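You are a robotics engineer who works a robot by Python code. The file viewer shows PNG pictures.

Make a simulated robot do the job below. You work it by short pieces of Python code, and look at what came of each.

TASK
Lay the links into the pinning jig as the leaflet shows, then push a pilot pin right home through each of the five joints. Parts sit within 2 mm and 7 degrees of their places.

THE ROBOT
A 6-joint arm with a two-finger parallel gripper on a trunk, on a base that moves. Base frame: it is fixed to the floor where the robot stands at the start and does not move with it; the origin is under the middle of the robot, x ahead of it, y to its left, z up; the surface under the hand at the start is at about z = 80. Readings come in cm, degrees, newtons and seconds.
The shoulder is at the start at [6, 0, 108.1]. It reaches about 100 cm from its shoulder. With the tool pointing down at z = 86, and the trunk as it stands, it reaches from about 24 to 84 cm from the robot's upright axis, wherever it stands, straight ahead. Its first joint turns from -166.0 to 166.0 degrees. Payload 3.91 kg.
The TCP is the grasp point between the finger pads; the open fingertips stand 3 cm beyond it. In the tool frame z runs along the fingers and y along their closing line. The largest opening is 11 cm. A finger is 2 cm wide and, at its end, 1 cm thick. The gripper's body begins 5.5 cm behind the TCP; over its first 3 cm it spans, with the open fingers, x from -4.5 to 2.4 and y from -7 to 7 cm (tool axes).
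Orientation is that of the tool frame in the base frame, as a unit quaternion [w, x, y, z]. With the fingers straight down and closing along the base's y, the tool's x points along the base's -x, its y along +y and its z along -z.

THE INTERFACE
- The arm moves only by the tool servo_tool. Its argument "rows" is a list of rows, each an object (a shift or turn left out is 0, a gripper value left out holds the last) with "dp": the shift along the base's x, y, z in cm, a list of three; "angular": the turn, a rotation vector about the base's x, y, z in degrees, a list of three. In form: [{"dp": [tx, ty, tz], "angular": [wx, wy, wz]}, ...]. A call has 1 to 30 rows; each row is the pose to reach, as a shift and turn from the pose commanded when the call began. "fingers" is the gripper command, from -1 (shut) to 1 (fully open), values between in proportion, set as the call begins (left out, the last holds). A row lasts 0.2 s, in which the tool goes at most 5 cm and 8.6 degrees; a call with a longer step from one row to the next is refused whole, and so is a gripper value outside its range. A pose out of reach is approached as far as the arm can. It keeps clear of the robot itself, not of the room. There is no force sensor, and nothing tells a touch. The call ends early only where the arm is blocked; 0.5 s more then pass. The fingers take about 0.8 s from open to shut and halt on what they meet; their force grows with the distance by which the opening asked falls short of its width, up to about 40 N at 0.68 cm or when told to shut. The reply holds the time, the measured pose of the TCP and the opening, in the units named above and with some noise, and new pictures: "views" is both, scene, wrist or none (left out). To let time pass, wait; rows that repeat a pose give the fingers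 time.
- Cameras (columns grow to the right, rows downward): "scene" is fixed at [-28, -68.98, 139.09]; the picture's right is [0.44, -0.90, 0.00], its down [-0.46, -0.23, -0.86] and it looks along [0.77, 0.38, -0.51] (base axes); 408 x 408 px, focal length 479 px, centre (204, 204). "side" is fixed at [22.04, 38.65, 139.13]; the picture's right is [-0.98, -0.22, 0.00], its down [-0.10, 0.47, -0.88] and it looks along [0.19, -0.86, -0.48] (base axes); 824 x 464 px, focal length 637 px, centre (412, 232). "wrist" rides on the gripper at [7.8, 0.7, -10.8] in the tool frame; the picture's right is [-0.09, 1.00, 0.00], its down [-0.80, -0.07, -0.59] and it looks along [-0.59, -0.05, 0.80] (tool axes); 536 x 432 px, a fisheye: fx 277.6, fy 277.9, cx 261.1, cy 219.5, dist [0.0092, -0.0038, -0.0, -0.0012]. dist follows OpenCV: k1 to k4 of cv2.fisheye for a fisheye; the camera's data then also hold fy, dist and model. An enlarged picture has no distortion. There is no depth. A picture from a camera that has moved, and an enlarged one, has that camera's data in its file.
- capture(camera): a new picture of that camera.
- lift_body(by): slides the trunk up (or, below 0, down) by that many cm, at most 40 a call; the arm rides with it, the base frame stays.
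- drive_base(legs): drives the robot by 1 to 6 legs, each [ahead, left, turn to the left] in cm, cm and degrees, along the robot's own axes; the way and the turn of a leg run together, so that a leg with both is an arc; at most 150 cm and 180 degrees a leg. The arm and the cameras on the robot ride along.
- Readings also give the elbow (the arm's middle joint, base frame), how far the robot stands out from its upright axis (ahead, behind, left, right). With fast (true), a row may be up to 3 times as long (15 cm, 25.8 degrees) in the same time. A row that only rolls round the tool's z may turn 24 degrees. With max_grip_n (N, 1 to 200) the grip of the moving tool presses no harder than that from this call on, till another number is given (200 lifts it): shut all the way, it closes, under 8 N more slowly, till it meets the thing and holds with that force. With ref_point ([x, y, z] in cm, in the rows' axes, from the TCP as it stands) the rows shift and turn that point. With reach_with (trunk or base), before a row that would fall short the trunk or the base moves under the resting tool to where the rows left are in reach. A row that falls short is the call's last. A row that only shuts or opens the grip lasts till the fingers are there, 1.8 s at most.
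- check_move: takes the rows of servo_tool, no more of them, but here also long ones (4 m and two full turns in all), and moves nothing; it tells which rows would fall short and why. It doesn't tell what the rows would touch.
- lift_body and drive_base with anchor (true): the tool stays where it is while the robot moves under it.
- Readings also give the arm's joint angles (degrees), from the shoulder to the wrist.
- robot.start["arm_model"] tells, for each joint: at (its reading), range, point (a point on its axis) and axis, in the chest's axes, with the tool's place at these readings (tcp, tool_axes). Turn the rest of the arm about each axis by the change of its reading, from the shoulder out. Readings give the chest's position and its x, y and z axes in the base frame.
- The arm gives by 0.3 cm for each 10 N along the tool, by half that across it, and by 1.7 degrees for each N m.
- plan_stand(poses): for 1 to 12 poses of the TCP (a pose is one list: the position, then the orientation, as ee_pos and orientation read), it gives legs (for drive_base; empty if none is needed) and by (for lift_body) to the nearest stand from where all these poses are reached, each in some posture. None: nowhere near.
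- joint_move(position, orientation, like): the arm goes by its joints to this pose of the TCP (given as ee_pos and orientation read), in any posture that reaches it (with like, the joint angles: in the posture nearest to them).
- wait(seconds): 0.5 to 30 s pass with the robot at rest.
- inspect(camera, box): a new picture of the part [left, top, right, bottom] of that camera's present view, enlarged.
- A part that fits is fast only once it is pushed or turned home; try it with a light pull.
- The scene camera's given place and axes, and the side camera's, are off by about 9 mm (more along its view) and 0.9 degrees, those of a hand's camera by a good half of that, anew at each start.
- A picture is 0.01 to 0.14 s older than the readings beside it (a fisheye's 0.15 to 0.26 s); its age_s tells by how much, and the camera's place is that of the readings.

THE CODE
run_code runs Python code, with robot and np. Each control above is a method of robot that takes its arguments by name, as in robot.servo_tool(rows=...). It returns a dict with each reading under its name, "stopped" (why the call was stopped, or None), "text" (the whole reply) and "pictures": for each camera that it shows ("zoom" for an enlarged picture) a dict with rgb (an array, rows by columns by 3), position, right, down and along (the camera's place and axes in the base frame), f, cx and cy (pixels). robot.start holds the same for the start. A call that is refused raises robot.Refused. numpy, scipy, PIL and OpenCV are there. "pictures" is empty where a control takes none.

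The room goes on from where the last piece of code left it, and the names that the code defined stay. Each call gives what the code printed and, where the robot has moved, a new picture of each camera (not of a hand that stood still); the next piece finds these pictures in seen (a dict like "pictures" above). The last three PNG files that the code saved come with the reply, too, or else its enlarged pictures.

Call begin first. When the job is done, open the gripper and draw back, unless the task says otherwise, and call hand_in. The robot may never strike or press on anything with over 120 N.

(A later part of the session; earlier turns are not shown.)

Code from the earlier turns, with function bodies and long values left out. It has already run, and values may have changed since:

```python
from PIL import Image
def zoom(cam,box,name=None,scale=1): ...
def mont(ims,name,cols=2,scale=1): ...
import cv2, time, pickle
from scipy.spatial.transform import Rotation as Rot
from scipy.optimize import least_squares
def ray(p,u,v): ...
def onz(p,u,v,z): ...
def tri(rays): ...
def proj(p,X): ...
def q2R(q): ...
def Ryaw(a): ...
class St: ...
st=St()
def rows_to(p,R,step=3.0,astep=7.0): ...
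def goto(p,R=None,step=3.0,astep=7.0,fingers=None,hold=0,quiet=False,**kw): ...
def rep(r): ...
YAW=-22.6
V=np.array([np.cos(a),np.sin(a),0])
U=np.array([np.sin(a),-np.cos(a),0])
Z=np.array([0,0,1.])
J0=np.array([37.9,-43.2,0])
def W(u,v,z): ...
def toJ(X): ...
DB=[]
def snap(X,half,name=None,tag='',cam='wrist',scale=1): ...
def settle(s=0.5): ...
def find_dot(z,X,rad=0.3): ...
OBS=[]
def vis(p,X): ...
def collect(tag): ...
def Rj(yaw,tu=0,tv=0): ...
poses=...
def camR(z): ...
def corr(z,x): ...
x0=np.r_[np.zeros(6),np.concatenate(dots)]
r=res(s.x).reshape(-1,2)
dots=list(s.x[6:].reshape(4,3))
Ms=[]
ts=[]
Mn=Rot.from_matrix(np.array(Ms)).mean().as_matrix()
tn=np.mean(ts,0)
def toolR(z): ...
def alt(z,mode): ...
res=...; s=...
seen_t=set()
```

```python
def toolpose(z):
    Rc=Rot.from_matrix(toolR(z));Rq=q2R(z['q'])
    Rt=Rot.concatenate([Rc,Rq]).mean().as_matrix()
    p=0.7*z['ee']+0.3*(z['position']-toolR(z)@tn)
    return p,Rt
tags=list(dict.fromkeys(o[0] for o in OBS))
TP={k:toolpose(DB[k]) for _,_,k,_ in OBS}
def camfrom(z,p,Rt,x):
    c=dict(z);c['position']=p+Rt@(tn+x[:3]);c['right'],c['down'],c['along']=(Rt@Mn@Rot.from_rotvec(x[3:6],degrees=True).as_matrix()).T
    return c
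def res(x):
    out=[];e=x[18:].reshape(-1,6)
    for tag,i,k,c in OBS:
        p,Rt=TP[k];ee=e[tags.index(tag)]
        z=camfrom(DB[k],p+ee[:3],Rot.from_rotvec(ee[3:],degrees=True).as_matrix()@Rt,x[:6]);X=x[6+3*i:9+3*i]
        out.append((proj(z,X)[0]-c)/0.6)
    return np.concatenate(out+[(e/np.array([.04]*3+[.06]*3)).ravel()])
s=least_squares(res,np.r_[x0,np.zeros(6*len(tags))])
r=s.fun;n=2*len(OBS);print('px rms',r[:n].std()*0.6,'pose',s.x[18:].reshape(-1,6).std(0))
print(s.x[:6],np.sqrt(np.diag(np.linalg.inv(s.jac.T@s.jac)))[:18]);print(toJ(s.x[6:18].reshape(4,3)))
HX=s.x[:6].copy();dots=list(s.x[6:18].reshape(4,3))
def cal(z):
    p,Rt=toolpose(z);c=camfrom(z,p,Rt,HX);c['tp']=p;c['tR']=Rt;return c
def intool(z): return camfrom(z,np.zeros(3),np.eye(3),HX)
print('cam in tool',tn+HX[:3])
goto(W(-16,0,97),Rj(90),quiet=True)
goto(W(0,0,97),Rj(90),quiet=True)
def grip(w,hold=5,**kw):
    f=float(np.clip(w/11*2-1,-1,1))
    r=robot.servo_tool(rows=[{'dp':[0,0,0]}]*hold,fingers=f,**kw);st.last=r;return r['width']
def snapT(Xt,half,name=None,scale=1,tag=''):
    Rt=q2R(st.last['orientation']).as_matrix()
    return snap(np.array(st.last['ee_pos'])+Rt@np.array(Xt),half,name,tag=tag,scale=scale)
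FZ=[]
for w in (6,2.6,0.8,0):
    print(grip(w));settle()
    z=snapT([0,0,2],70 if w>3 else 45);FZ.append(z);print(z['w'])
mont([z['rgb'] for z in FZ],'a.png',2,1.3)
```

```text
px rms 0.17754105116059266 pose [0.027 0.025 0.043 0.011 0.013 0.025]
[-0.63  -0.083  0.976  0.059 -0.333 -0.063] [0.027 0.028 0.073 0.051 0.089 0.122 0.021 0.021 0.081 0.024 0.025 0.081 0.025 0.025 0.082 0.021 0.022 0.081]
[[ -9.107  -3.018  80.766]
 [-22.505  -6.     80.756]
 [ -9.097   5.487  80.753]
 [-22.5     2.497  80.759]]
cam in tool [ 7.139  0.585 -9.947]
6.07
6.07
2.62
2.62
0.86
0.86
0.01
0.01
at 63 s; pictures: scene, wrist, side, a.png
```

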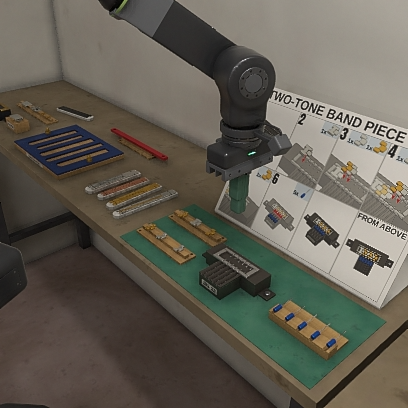

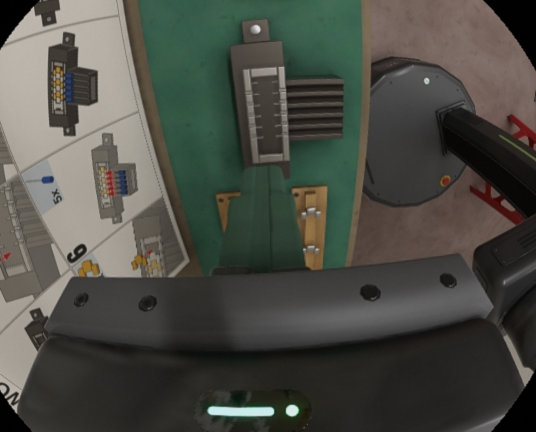

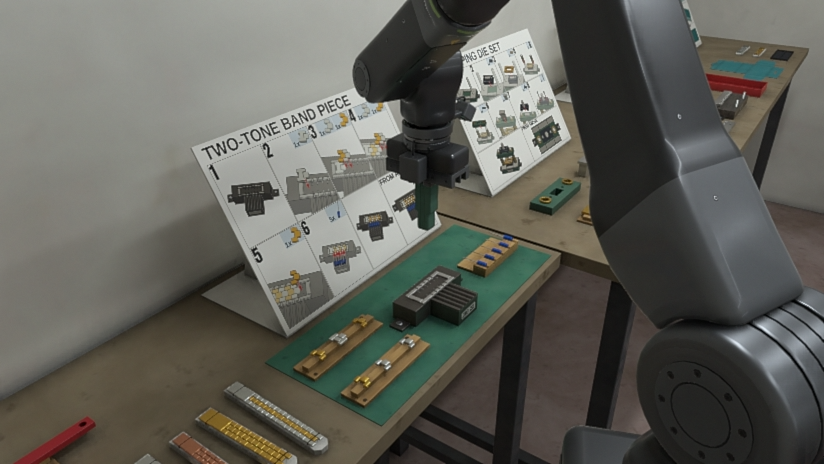

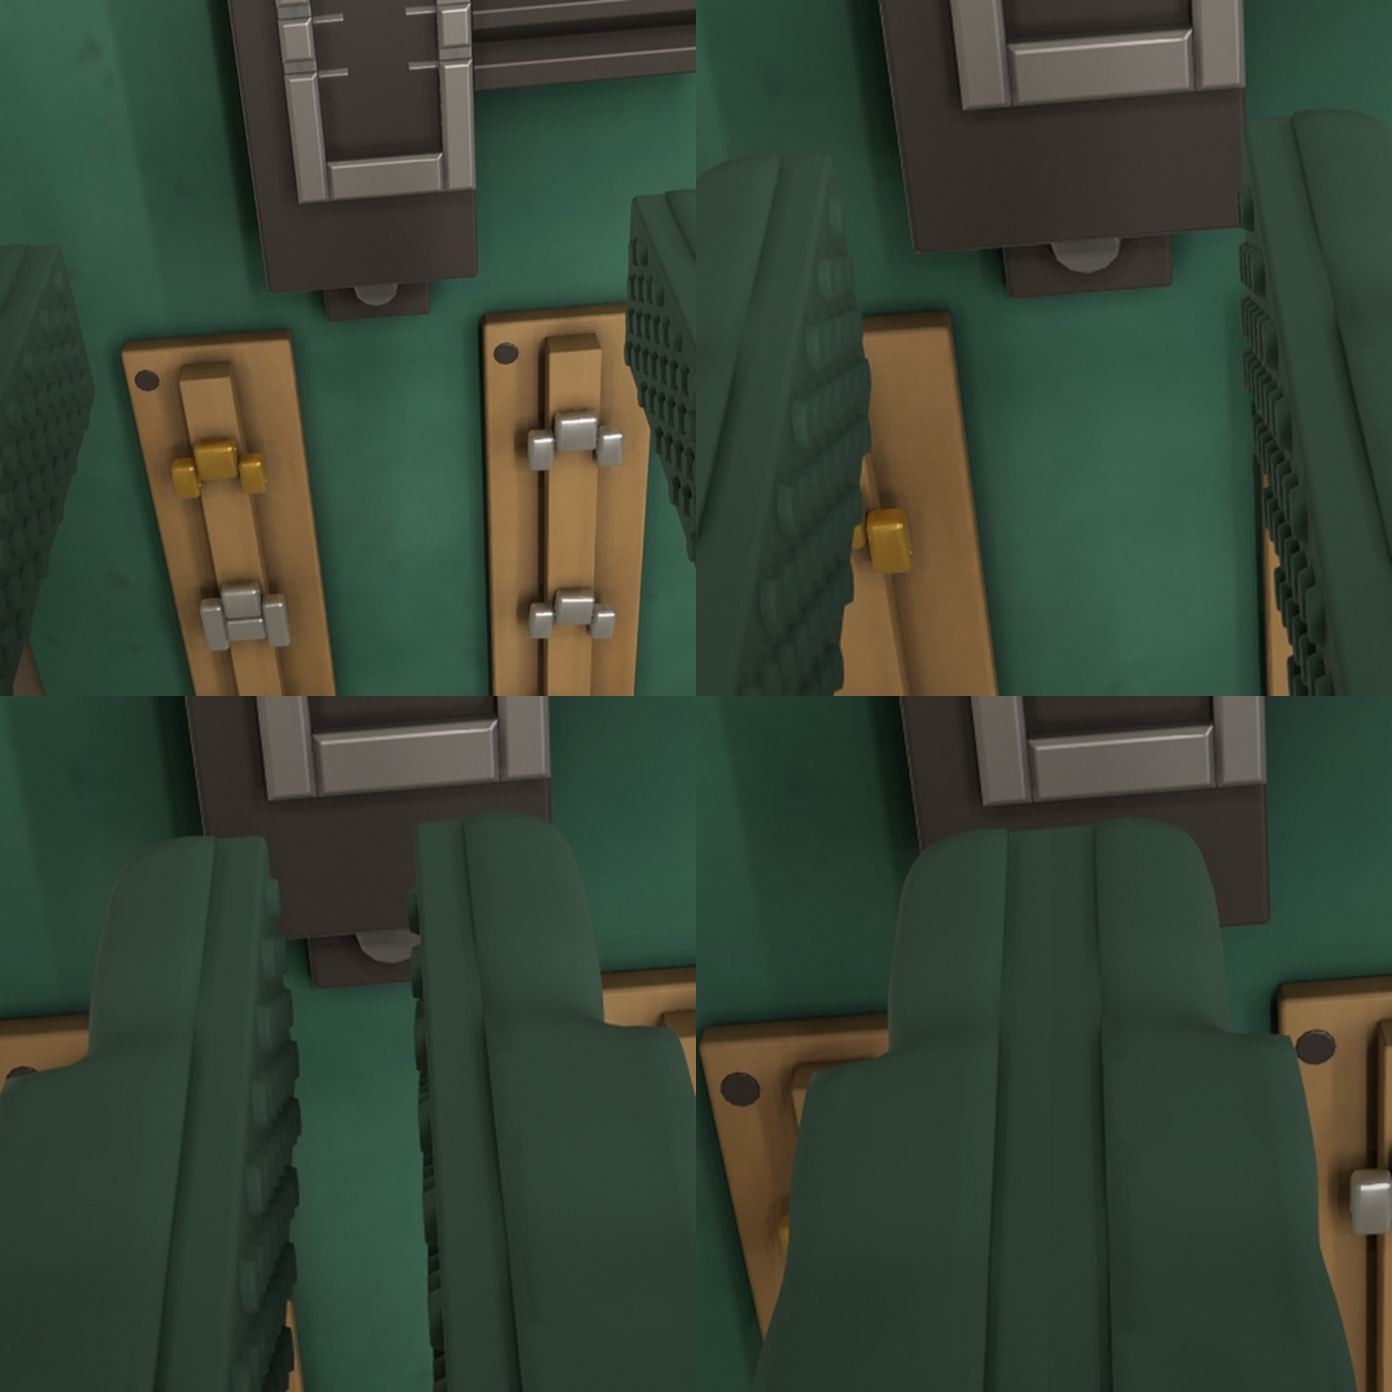

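```python
ob=[(0,-1,58,246),(0,1,635,197),(1,-1,135,156),(1,1,549,118),(2,-1,266,142),(2,1,417,126)]
def res(x):
    return np.concatenate([proj(intool(FZ[k]),[x[0],x[1]+sg*(FZ[k]['w']/2+x[3]),x[2]])[0]-np.array([u,v])/1.3 for k,sg,u,v in ob])
s=least_squares(res,[1,0,3,0]);print(s.x,s.fun)
grip(3.4)
ee=np.array(st.last['ee_pos'])
a=snap(ee-[0,0,1],34,cam='scene');b=snap(ee-[0,0,1],68,cam='side')
mont([a['rgb'],b['rgb']],'a.png',2,1.3)
```

```text
[0.973 0.007 3.04  0.086] [ 0.049 -1.382  0.866  0.01   0.6   -1.141 -0.484  2.181 -0.907 -1.475  0.215  1.259]
at 64 s; pictures: scene, wrist, side
```

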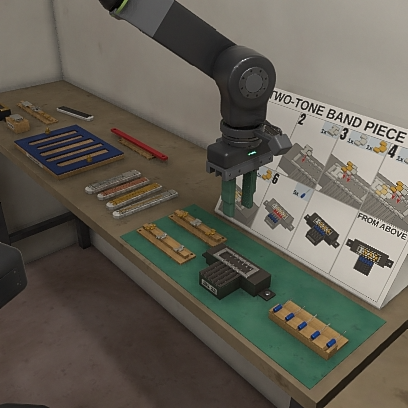

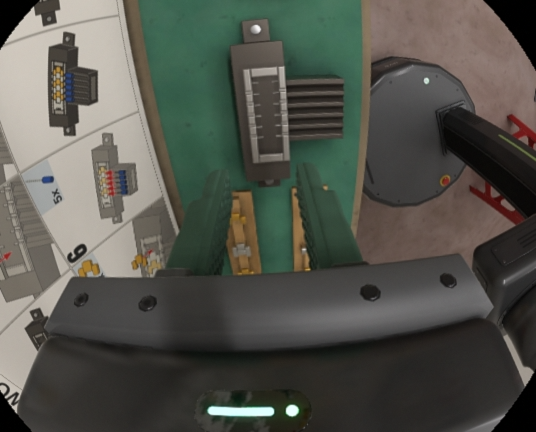

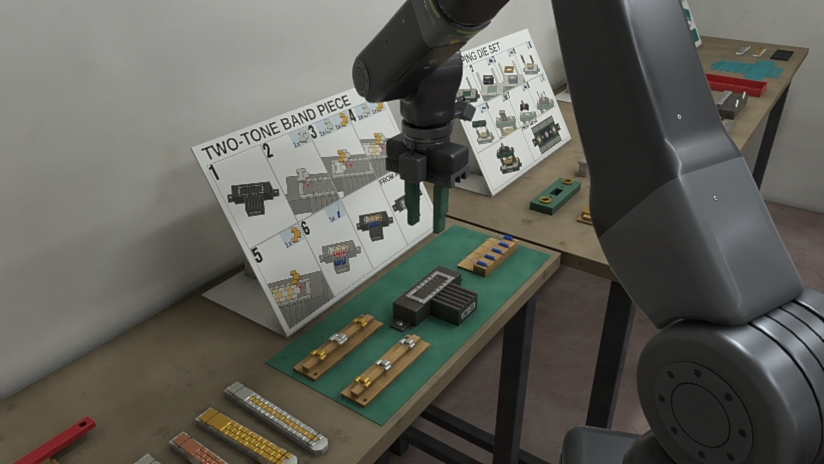

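View /workdir/runs/start0/a.png

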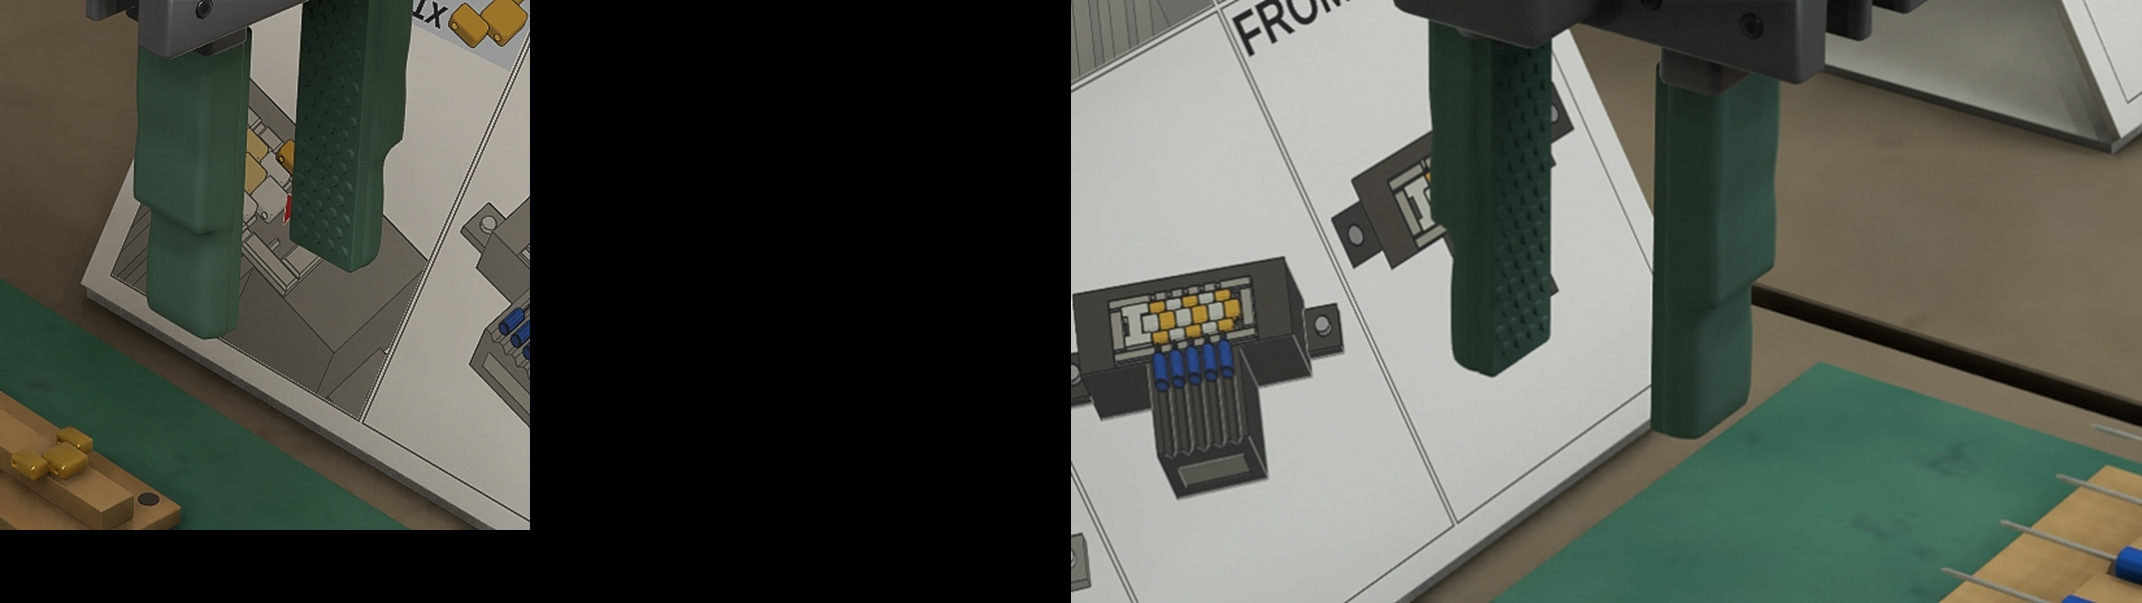

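```python
from PIL import ImageDraw
import os
def ortho(cams,u0,u1,v0,v1,zz,res=100,grid=0.5,frame=None):
    """top view in jig axes: u to the right, v up"""
    nu=int((u1-u0)*res);nv=int((v1-v0)*res)
    uu,vv=np.meshgrid(u0+(np.arange(nu)+.5)/res,v1-(np.arange(nv)+.5)/res)
    X=J0+uu.reshape(-1,1)*U+vv.reshape(-1,1)*V+zz*Z if frame is None else frame(uu.reshape(-1,1),vv.reshape(-1,1),zz)
    out=np.zeros((nv,nu,3),np.uint8);best=np.full((nv,nu),-1.)
    for c in cams:
        p=proj(c,X).reshape(nv,nu,2).astype(np.float32);H,Wd=c['rgb'].shape[:2]
        im=cv2.remap(c['rgb'],p[...,0]-.5,p[...,1]-.5,cv2.INTER_CUBIC)
        m=np.minimum(np.minimum(p[...,0],Wd-p[...,0]),np.minimum(p[...,1],H-p[...,1]))
        sel=(m>0)&(m>best);out[sel]=im[sel];best[sel]=m[sel]
    im=Image.fromarray(out)
    if grid:
        d=ImageDraw.Draw(im)
        for u in np.arange(np.ceil(u0/grid)*grid,u1,grid):
            x=(u-u0)*res;d.line([x,0,x,8],fill='yellow');d.text((x+2,8),'%.1f'%u,fill='yellow')
        for v in np.arange(np.ceil(v0/grid)*grid,v1,grid):
            y=(v1-v)*res;d.line([0,y,8,y],fill='yellow');d.text((10,y-5),'%.1f'%v,fill='yellow')
    return im
VIEWS={}
def view(tag,pts,half=45,with_dots=True):
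    settle(0.7);zs=[snap(X,half,tag=tag) for X in pts]
    VIEWS[tag]=zs
    if with_dots:
        p=robot.capture(camera='wrist')['pictures']['wrist']
        for i,X in enumerate(dots):
            if not vis(p,X): continue
            z=snap(X,45,tag=tag);c=find_dot(cal(z),X)
            if c is not None: OBS.append((tag,i,z['id'],c))
    return zs
jp=[W(-3,0,83.3),W(0,0,83.3),W(3,0,83.3),W(0,-4,83.3),W(0,-6.5,83.3)]
grip(11)
goto(W(-2,-1,90),Rj(90),quiet=True);view('j1',jp)
goto(W(0,-1,92),Rj(0),quiet=True)
goto(W(0,3,89),Rj(0),quiet=True);view('j2',jp)
goto(W(0,-4,89),Rj(0),quiet=True);view('j3',jp)
goto(W(0,-1,92),Rj(-45),quiet=True)
goto(W(1,-1,90),Rj(-90),quiet=True);view('j4',jp)
print([(o[0],o[1]) for o in OBS if o[0][0]=='j'])
ims=[ortho([cal(z) for z in VIEWS[t]],-5,5,-2.5,2.5,83.4,70,1) for t in ('j1','j2','j3','j4')]
mont(ims,'a.png',2)
```

```text
[('j1', 0), ('j1', 2), ('j2', 0), ('j2', 3), ('j3', 0), ('j3', 1), ('j3', 2), ('j3', 3), ('j4', 0)]
at 79 s; pictures: scene, wrist, side, a.png
```

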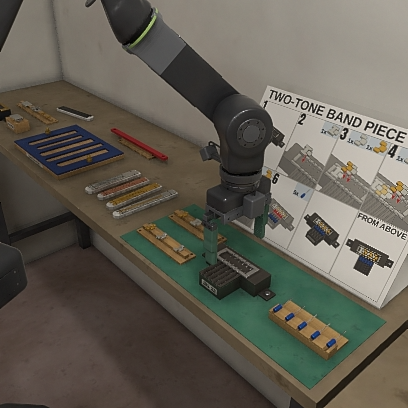

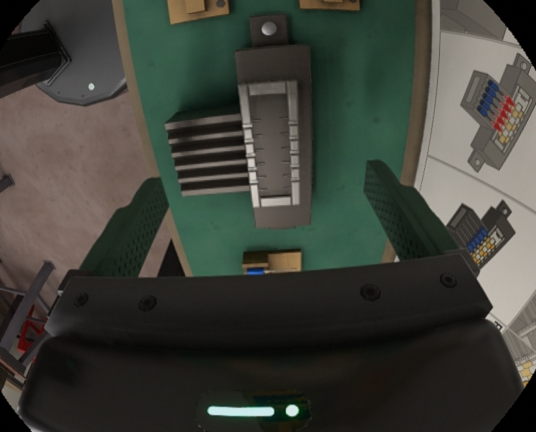

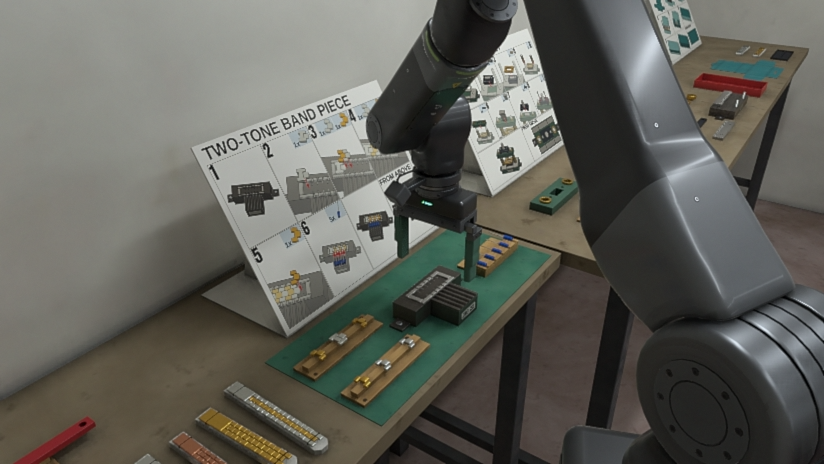

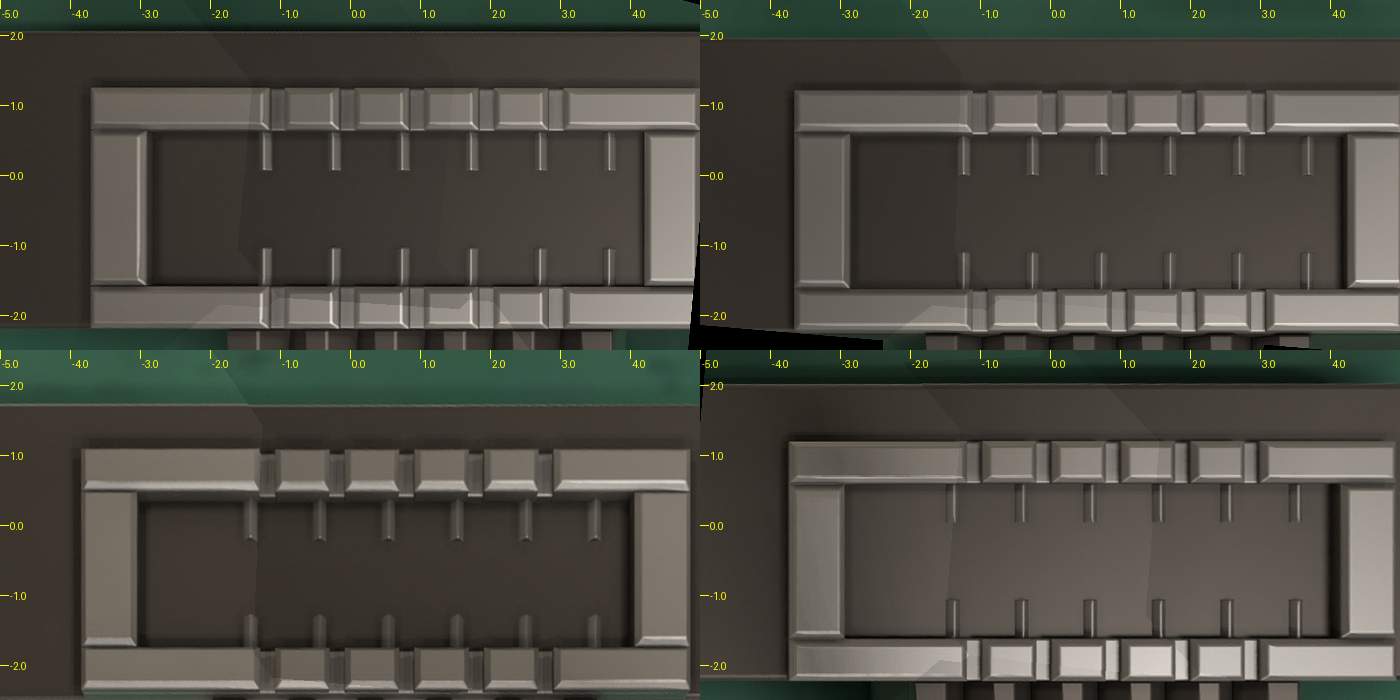

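```python
for nm,ts in (('a.png',('j1','j4')),('b.png',('j2','j3'))):
    ims=[ortho([cal(z) for z in VIEWS[t]],-4,5.5,-2.6,1.6,83.4,150,0.5) for t in ts]
    mont(ims,nm,1)
for t in VIEWS: print(t,toJ(cal(VIEWS[t][0])['position']))
```

```text
j1 [  5.096  -1.57  100.044]
j2 [-0.491 -4.119 98.967]
j3 [ -0.796 -11.329  99.06 ]
j4 [-6.055 -0.494 99.896]
at 79 s; pictures: a.png, b.png
```

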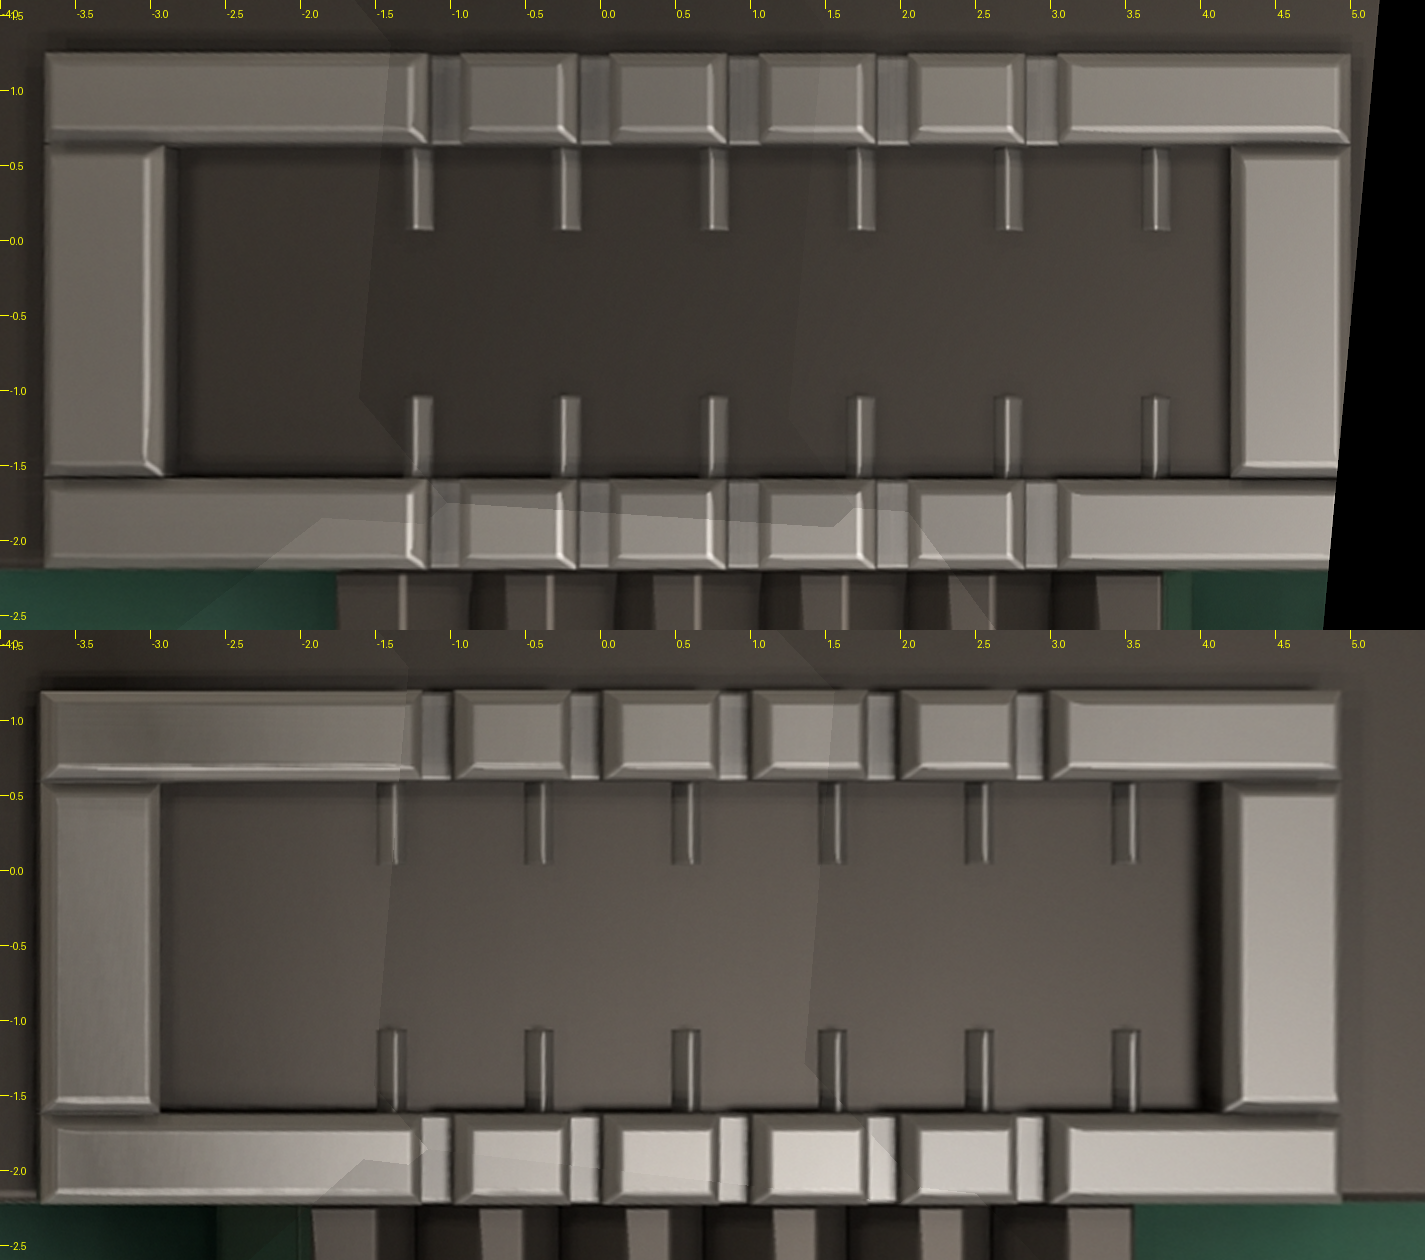

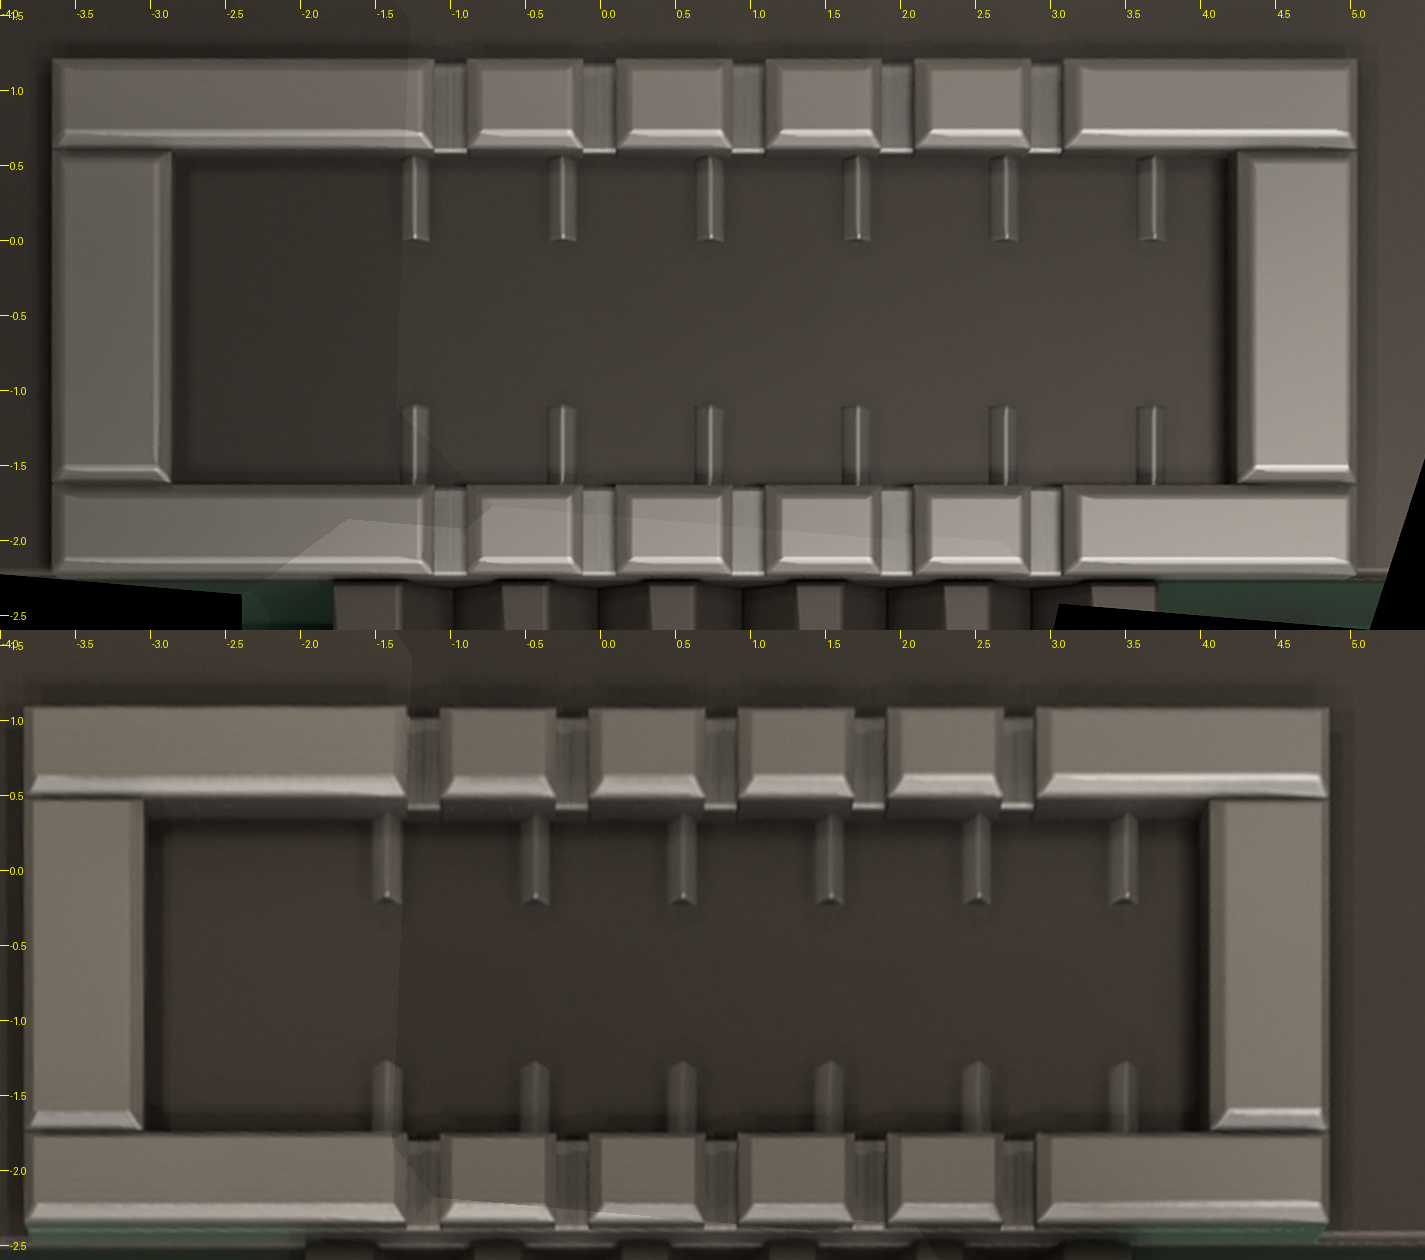

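```python
def opx(t,x,y):  # ortho pixel -> world point on plane 83.4 -> ray direction from the view
    X=W(-4+x/150,1.6-y/150,83.4);c=cal(VIEWS[t][0]);return proj(c,X)[0]
JP={'A':dict(j1=(415,229),j4=(395,233),j2=(415,239),j3=(387,267)),
'B':dict(j1=(1156,229),j4=(1132,233),j2=(1154,239),j3=(1127,267)),
'C':dict(j1=(415,397),j4=(395,400),j2=(415,406),j3=(387,432)),
'D':dict(j1=(1156,397),j4=(1132,400),j2=(1154,406),j3=(1127,432)),
'A0':dict(j1=(419.5,230),j4=(391,234),j2=(415,241),j3=(387,275)),
'B0':dict(j1=(1156,230),j4=(1126,234),j2=(1152,241),j3=(1124,275)),
'E':dict(j1=(45,143),j4=(41,149),j2=(53,149),j3=(27,168)),
'F':dict(j1=(1349,144),j4=(1340,149),j2=(1356,149),j3=(1328,168)),
'E2':dict(j1=(45,479),j4=(41,483),j2=(53,485),j3=(27,503)),
'Gr':dict(j1=(560,127),j2=(571,130),j3=(545,147),j4=(565,135)),
'Gl':dict(j4=(473,135),j2=(482,130),j3=(455,147)),
'S1':dict(j1=(446,145),j4=(435,149),j2=(450,151),j3=(423,176)),
'S5':dict(j1=(1042,145),j4=(1029,149),j2=(1046,151),j3=(1017,176)),
'endL':dict(j1=(164,146),j2=(171,151),j3=(144,169)),
'endR':dict(j4=(1226,152),j2=(1238,152),j3=(1211,169)),
}
names=list(JP);vt=['j1','j2','j3','j4']
def res(x,show=False):
    e=x[:24].reshape(4,6);P=x[24:].reshape(-1,3);out=[]
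    def cam(z,t):
        p,Rt=toolpose(z);ee=e[vt.index(t)]
        return camfrom(z,p+ee[:3],Rot.from_rotvec(ee[3:],degrees=True).as_matrix()@Rt,HX)
    for k,nm in enumerate(names):
        for t,xy in JP[nm].items():
            out.append((proj(cam(VIEWS[t][0],t),W(*P[k]))[0]-JO[nm,t])/0.7)
    for t,i,k,c in OBS:
        if t in vt: out.append((proj(cam(DB[k],t),dots[i])[0]-c)/1.0)
    return np.concatenate(out+[(e/np.array([.06]*3+[.06]*3)).ravel()])
JO={(nm,t):opx(t,*xy) for nm in JP for t,xy in JP[nm].items()}
P0=np.array([[-4+list(JP[n].values())[0][0]/150,1.6-list(JP[n].values())[0][1]/150,83.2] for n in names])
s=least_squares(res,np.r_[np.zeros(24),P0.ravel()])
print(s.x[:24].reshape(4,6));print(s.fun.std(),np.abs(s.fun).max())
for n,p in zip(names,s.x[24:].reshape(-1,3)): print(n,p)
VE=dict(zip(vt,s.x[:24].reshape(4,6)))
```

```text
[[-0.035  0.022 -0.002  0.021  0.011  0.005]
 [ 0.014  0.074 -0.004  0.024  0.003 -0.005]
 [ 0.027 -0.118  0.011 -0.024 -0.01  -0.051]
 [ 0.007  0.026  0.043 -0.004  0.003 -0.004]]
0.48479410316151783 1.9596080508829654
A [-1.322  0.049 83.19 ]
B [ 3.678  0.051 83.177]
C [-1.321 -1.081 83.202]
D [ 3.676 -1.08  83.189]
A0 [-1.324  0.051 83.111]
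B0 [ 3.676  0.05  83.114]
E [-3.736  0.61  83.339]
F [ 4.984  0.607 83.334]
E2 [-3.736 -1.636 83.338]
Gr [-0.263  0.701 83.426]
Gl [-0.862  0.705 83.407]
S1 [-1.079  0.61  83.275]
S5 [ 2.922  0.61  83.271]
endL [-2.942  0.592 83.35 ]
endR [ 4.193  0.583 83.36 ]
at 79 s; pictures: none, as the robot has not moved
```

```python
VC=-0.514;ZF=83.11
LP={'gA1':(-11.0,4.0),'end':(-15.9,4.0),'gA2':(-20.2,4.0),'sB1':(-10.6,-4.5),'sB2':(-16.0,-4.5),'gB':(-20.3,-4.5)}
goto(W(0,-1,93),Rj(-45),quiet=True)
goto(W(-15,0,93),Rj(0),quiet=True)
goto(W(-15.5,10-3,88.5),Rj(0),quiet=True);view('l1',[W(*LP[k],81.8) for k in LP])
goto(W(-15.5,-5,88),Rj(0,20),quiet=True);print(toJ(st.p+st.R.apply(tn)));view('l2',[W(*LP[k],81.8) for k in LP])
print([(o[0],o[1]) for o in OBS if o[0][0]=='l'])
mont([z['rgb'] for z in VIEWS['l2']],'a.png',3,1)
mont([z['rgb'] for z in VIEWS['l1']],'b.png',3,1)
```

```text
[-16.168 -16.036  95.607]
[('l1', 0), ('l1', 2), ('l1', 3), ('l2', 0), ('l2', 1), ('l2', 3)]
at 86 s; pictures: scene, wrist, side, a.png, b.png
```

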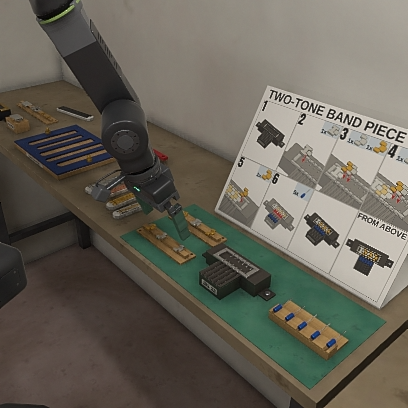

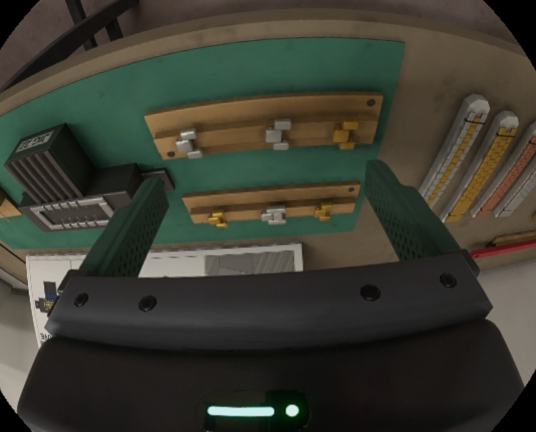

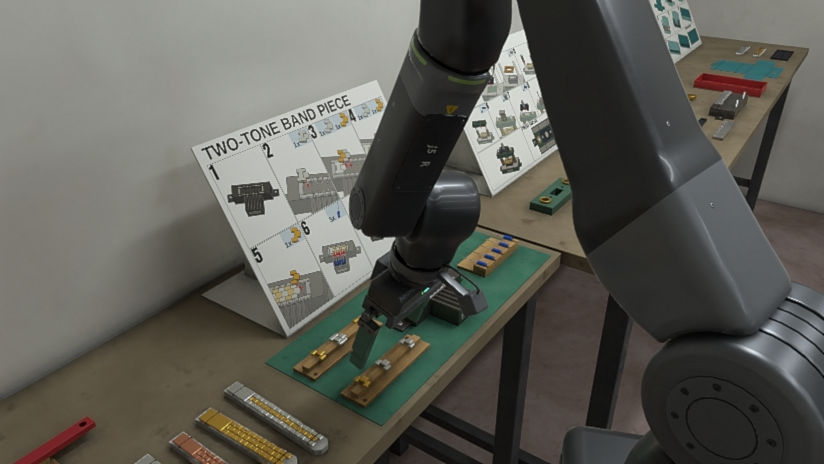

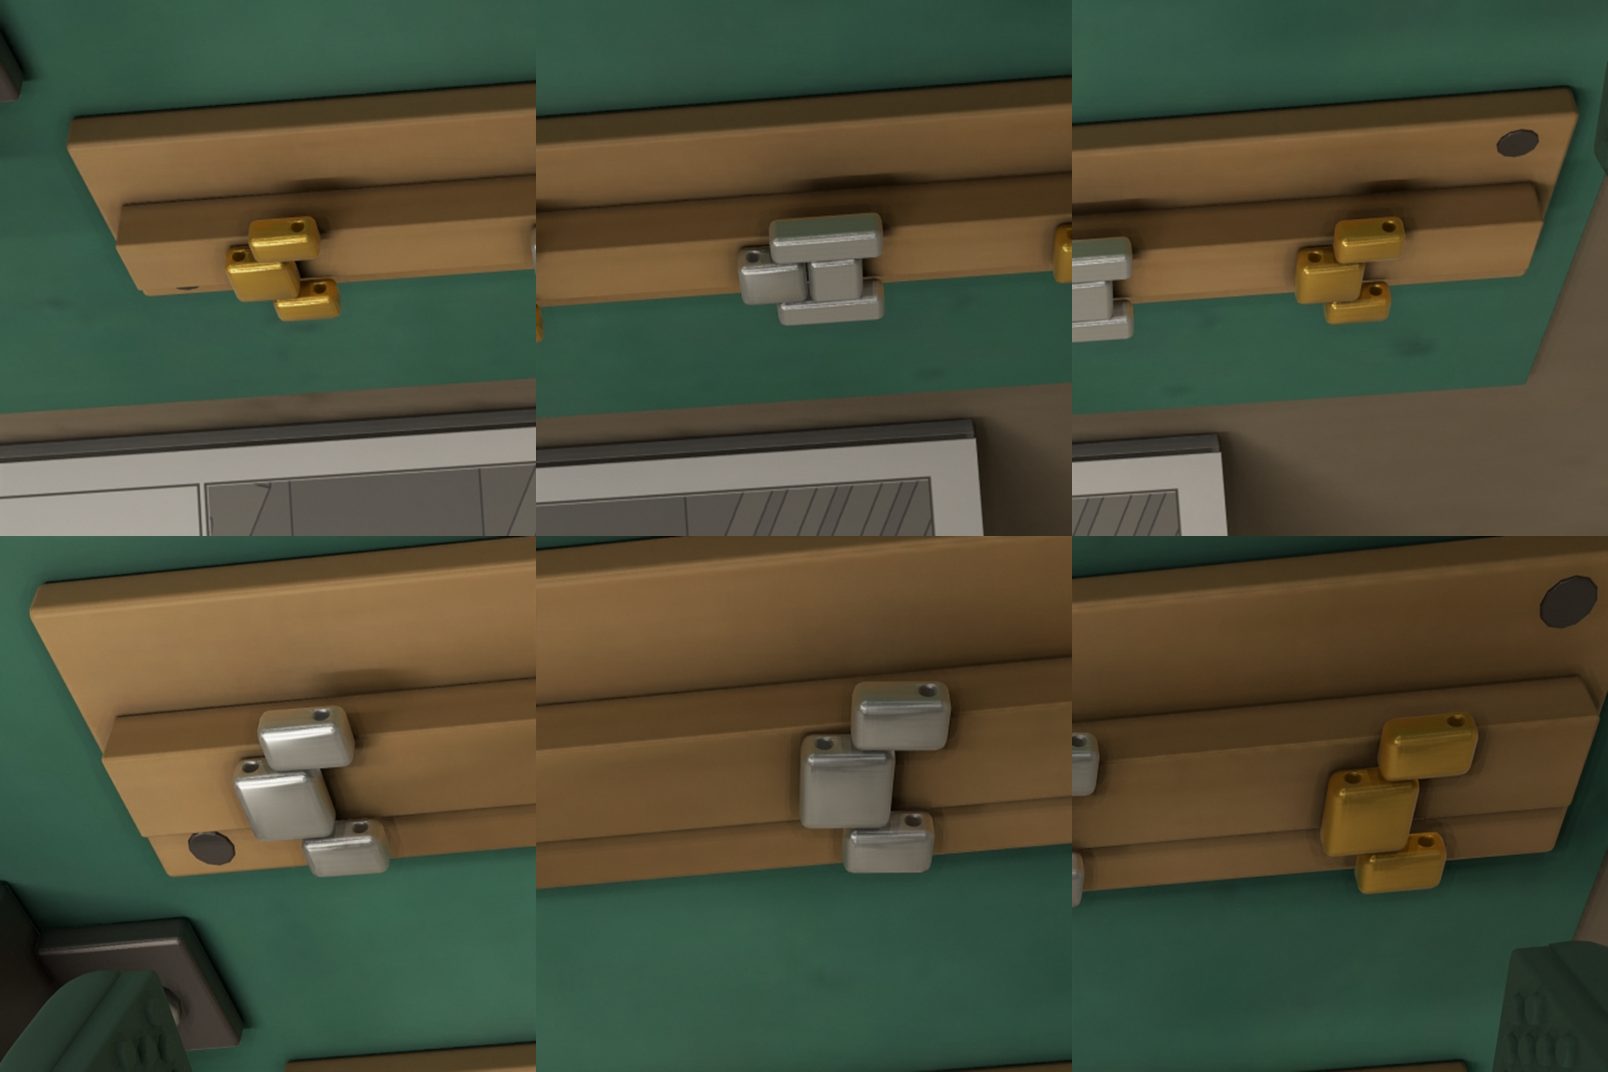

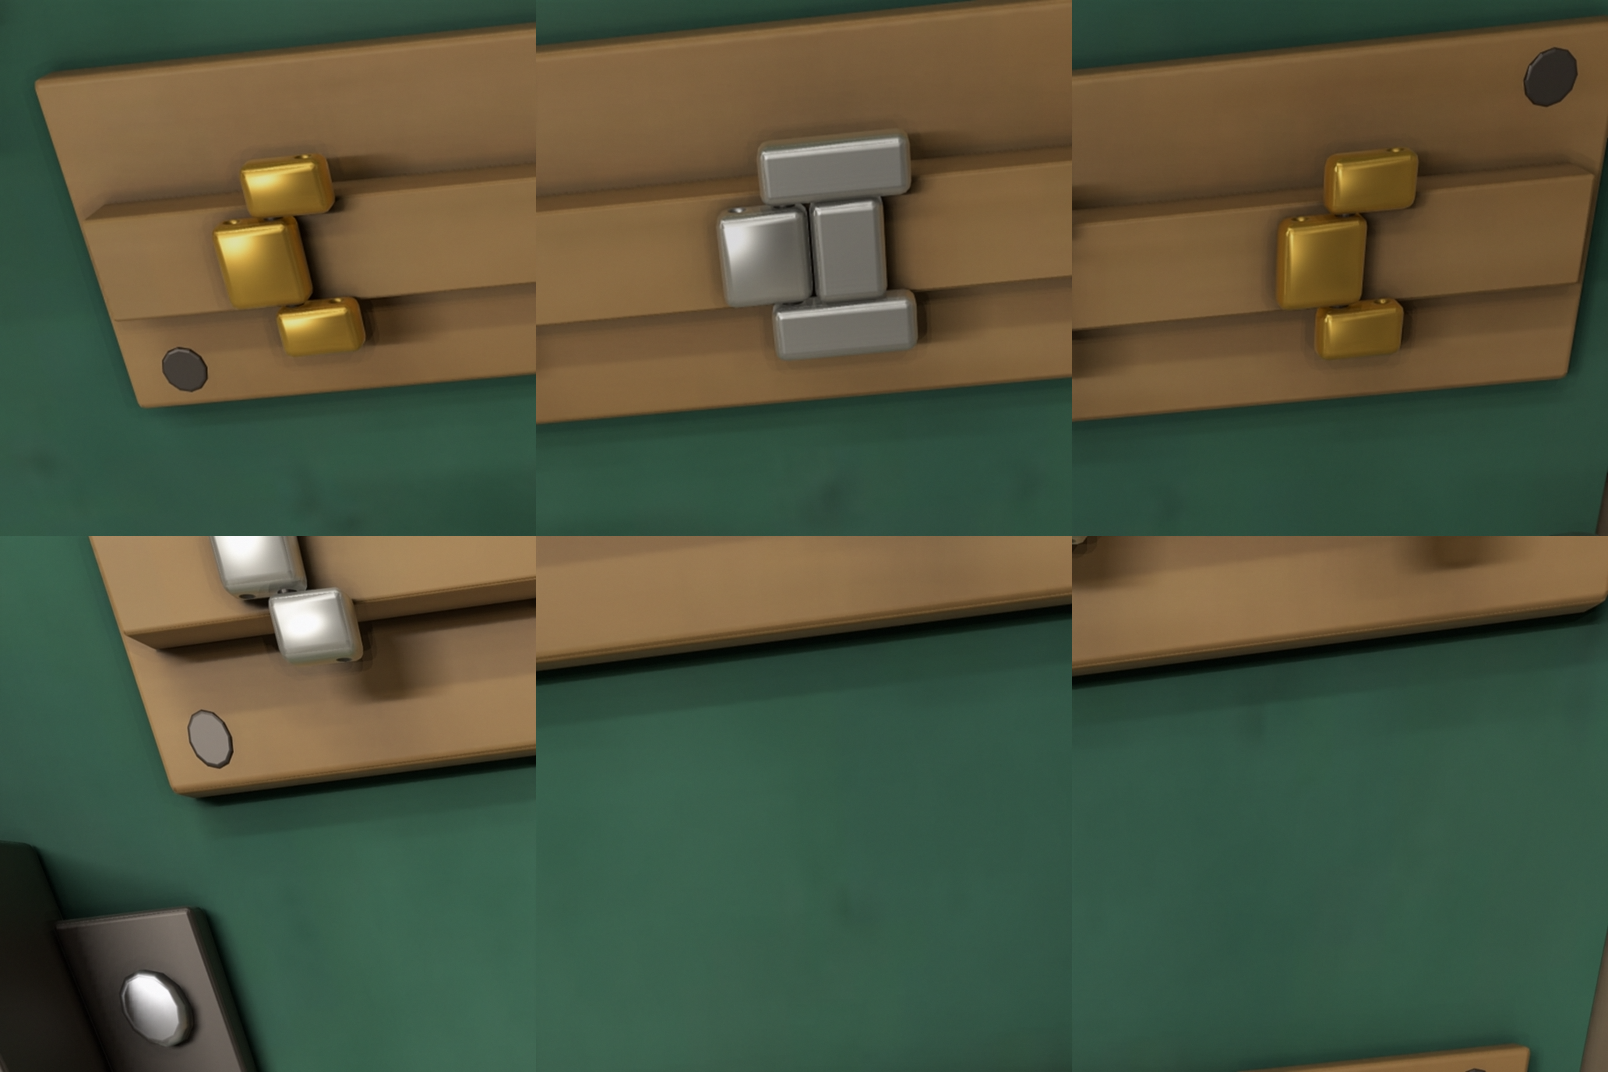

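```python
from scipy.spatial import ConvexHull
from scipy.ndimage import map_coordinates
from scipy.optimize import minimize
def fit_view(tag):
    ob=[o for o in OBS if o[0]==tag]
    def res(e):
        out=[]
        for t,i,k,c in ob:
            out.append((proj(cale(DB[k],e),dots[i])[0]-c)/0.5)
        return np.concatenate(out+[e/0.06])
    s=least_squares(res,np.zeros(6));VE[tag]=s.x;return s.x
def cale(z,e):
    p,Rt=toolpose(z);p=p+e[:3];Rt=Rot.from_rotvec(e[3:],degrees=True).as_matrix()@Rt
    c=camfrom(z,p,Rt,HX);c['tp']=p;c['tR']=Rt;return c
def calv(z): return cale(z,VE.get(z['tag'],np.zeros(6)))
for t in ('l1','l2'): print(t,fit_view(t))
RJ=np.stack([U,V,Z],1)
SG=np.array([[a,b,c] for a in(-1,1) for b in(-1,1) for c in(-1,1)],float)
def link_boxes(d,end=False):
    L,ws,T,wc,off,Wt=d[:6]
    b=[((off,0,0),(L/2,wc/2,T/2))]
    if not end:
        b+=[((0,s*(Wt-ws)/2,0),(L/2,ws/2,T/2)) for s in(-1,1)]
    else:
        Le=d[7]
        b+=[((L/2-Le/2,s*(Wt-ws)/2,0),(Le/2,ws/2,T/2)) for s in(-1,1)]
    return b
def sil(c,boxes,pos,Rm,r,n=90):
    """outline points+normals of rounded boxes; pos,Rm in the camera's frame of reference"""
    outs=[];hulls=[]
    ang=np.linspace(0,2*np.pi,n,endpoint=False)
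    for cen,h in boxes:
        P=pos+(np.array(cen)+SG*(np.array(h)-r))@Rm.T
        dv=P-c['position'];dist=np.linalg.norm(dv,axis=1,keepdims=True);dn=dv/dist
        e1=np.cross(dn,c['down']);e1/=np.linalg.norm(e1,axis=1,keepdims=True);e2=np.cross(dn,e1)
        Q=(P[:,None]+r*(np.cos(ang)[None,:,None]*e1[:,None]+np.sin(ang)[None,:,None]*e2[:,None])).reshape(-1,3)
        q=proj(c,Q);hl=ConvexHull(q);hulls.append((q[hl.vertices],hl.equations))
    return hulls
def samp(hulls,step=2.0):
    P=[];N=[]
    for i,(q,eq) in enumerate(hulls):
        q2=np.vstack([q,q[:1]]);sl=np.r_[0,np.cumsum(np.linalg.norm(np.diff(q2,axis=0),axis=1))]
        t=np.arange(0,sl[-1],step);p=np.stack([np.interp(t,sl,q2[:,0]),np.interp(t,sl,q2[:,1])],1)
        k=np.argmax(p@eq[:,:2].T+eq[:,2],1);nn=eq[k,:2]
        keep=np.ones(len(p),bool)
        for j,(_,e2) in enumerate(hulls):
            if j!=i: keep&=(p@e2[:,:2].T+e2[:,2]).max(1)>2
        P.append(p[keep]);N.append(nn[keep])
    return np.vstack(P),np.vstack(N)
def sdist(hulls,p): return np.min([(p@e[:,:2].T+e[:,2]).max(1) for _,e in hulls],0)
def edges(c,P,N,rng=5,feat=None):
    img=c['rgb'].astype(float) if feat is None else feat
    t=np.arange(-rng-1,rng+1.01,0.5);Q=P[:,None]+t[None,:,None]*N[:,None]
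    prof=np.stack([map_coordinates(img[...,k],[Q[...,1]-.5,Q[...,0]-.5],order=1,mode='nearest') for k in range(img.shape[2])],-1)
    g=np.linalg.norm(prof[:,4:]-prof[:,:-4],axis=2);tt=t[2:-2]
    k=np.argmax(g*np.exp(-(tt/(1.5*rng))**2),1)
    return P+tt[k][:,None]*N,g[np.arange(len(k)),k]
def chroma(c):
    im=cv2.GaussianBlur(c['rgb'].astype(float),(0,0),0.7);s=im.sum(2,keepdims=True)+30
    return np.dstack([im/s*600,np.log(s)*15])
def overlay(c,hulls,scale=2,box=None,col=(255,0,255)):
    im=cv2.resize(c['rgb'],None,fx=scale,fy=scale,interpolation=cv2.INTER_CUBIC)
    P,N=samp(hulls,3.0)
    for p in P: cv2.circle(im,(int(p[0]*scale),int(p[1]*scale)),1,col,-1)
    if box is not None:
        m=P.mean(0)*scale;x0=int(np.clip(m[0]-box*scale,0,im.shape[1]-2*box*scale));y0=int(np.clip(m[1]-box*scale,0,im.shape[0]-2*box*scale))
        im=im[y0:y0+int(2*box*scale),x0:x0+int(2*box*scale)]
    return im
def Rz(a): return Rot.from_euler('z',a,degrees=True).as_matrix()
# hole triangulation
c1=[calv(z) for z in VIEWS['l1']];c2=[calv(z) for z in VIEWS['l2']]
for nm,k,a,b in [('gA1 side hole',0,(305,157),(298,227)),('gA1 c hole',0,(235,221),(239,256)),('end c',1,(739-536,210),(753-536,257)),('gA2 side',2,(1396-1072,151),(1388-1072,227)),('gA2 c',2,(1300-1072,218),(1314-1072,258)),('rail corner',0,(87,218),(118,243)),('rail corner2',2,(1592-1072,175),(1542-1072,220))]:
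    X,e=tri([ray(c1[k],*a),ray(c2[k],*b)]);print(nm,toJ(X),np.round(e,3))
```

```text
l1 [-0.022 -0.011  0.017 -0.003  0.006 -0.02 ]
l2 [-0.078 -0.021  0.08   0.002 -0.038  0.046]
gA1 side hole [-11.567   2.902  81.767] [0.011 0.011]
gA1 c hole [-10.578   3.504  81.77 ] [0.023 0.023]
end c [-15.059   3.518  81.758] [0.013 0.013]
gA2 side [-20.546   2.916  81.755] [0.016 0.016]
gA2 c [-19.535   3.504  81.785] [0.008 0.008]
rail corner [-8.764  3.382 81.469] [0.011 0.011]
rail corner2 [-22.859   3.42   81.462] [0.007 0.007]
at 86 s; pictures: none, as the robot has not moved
```

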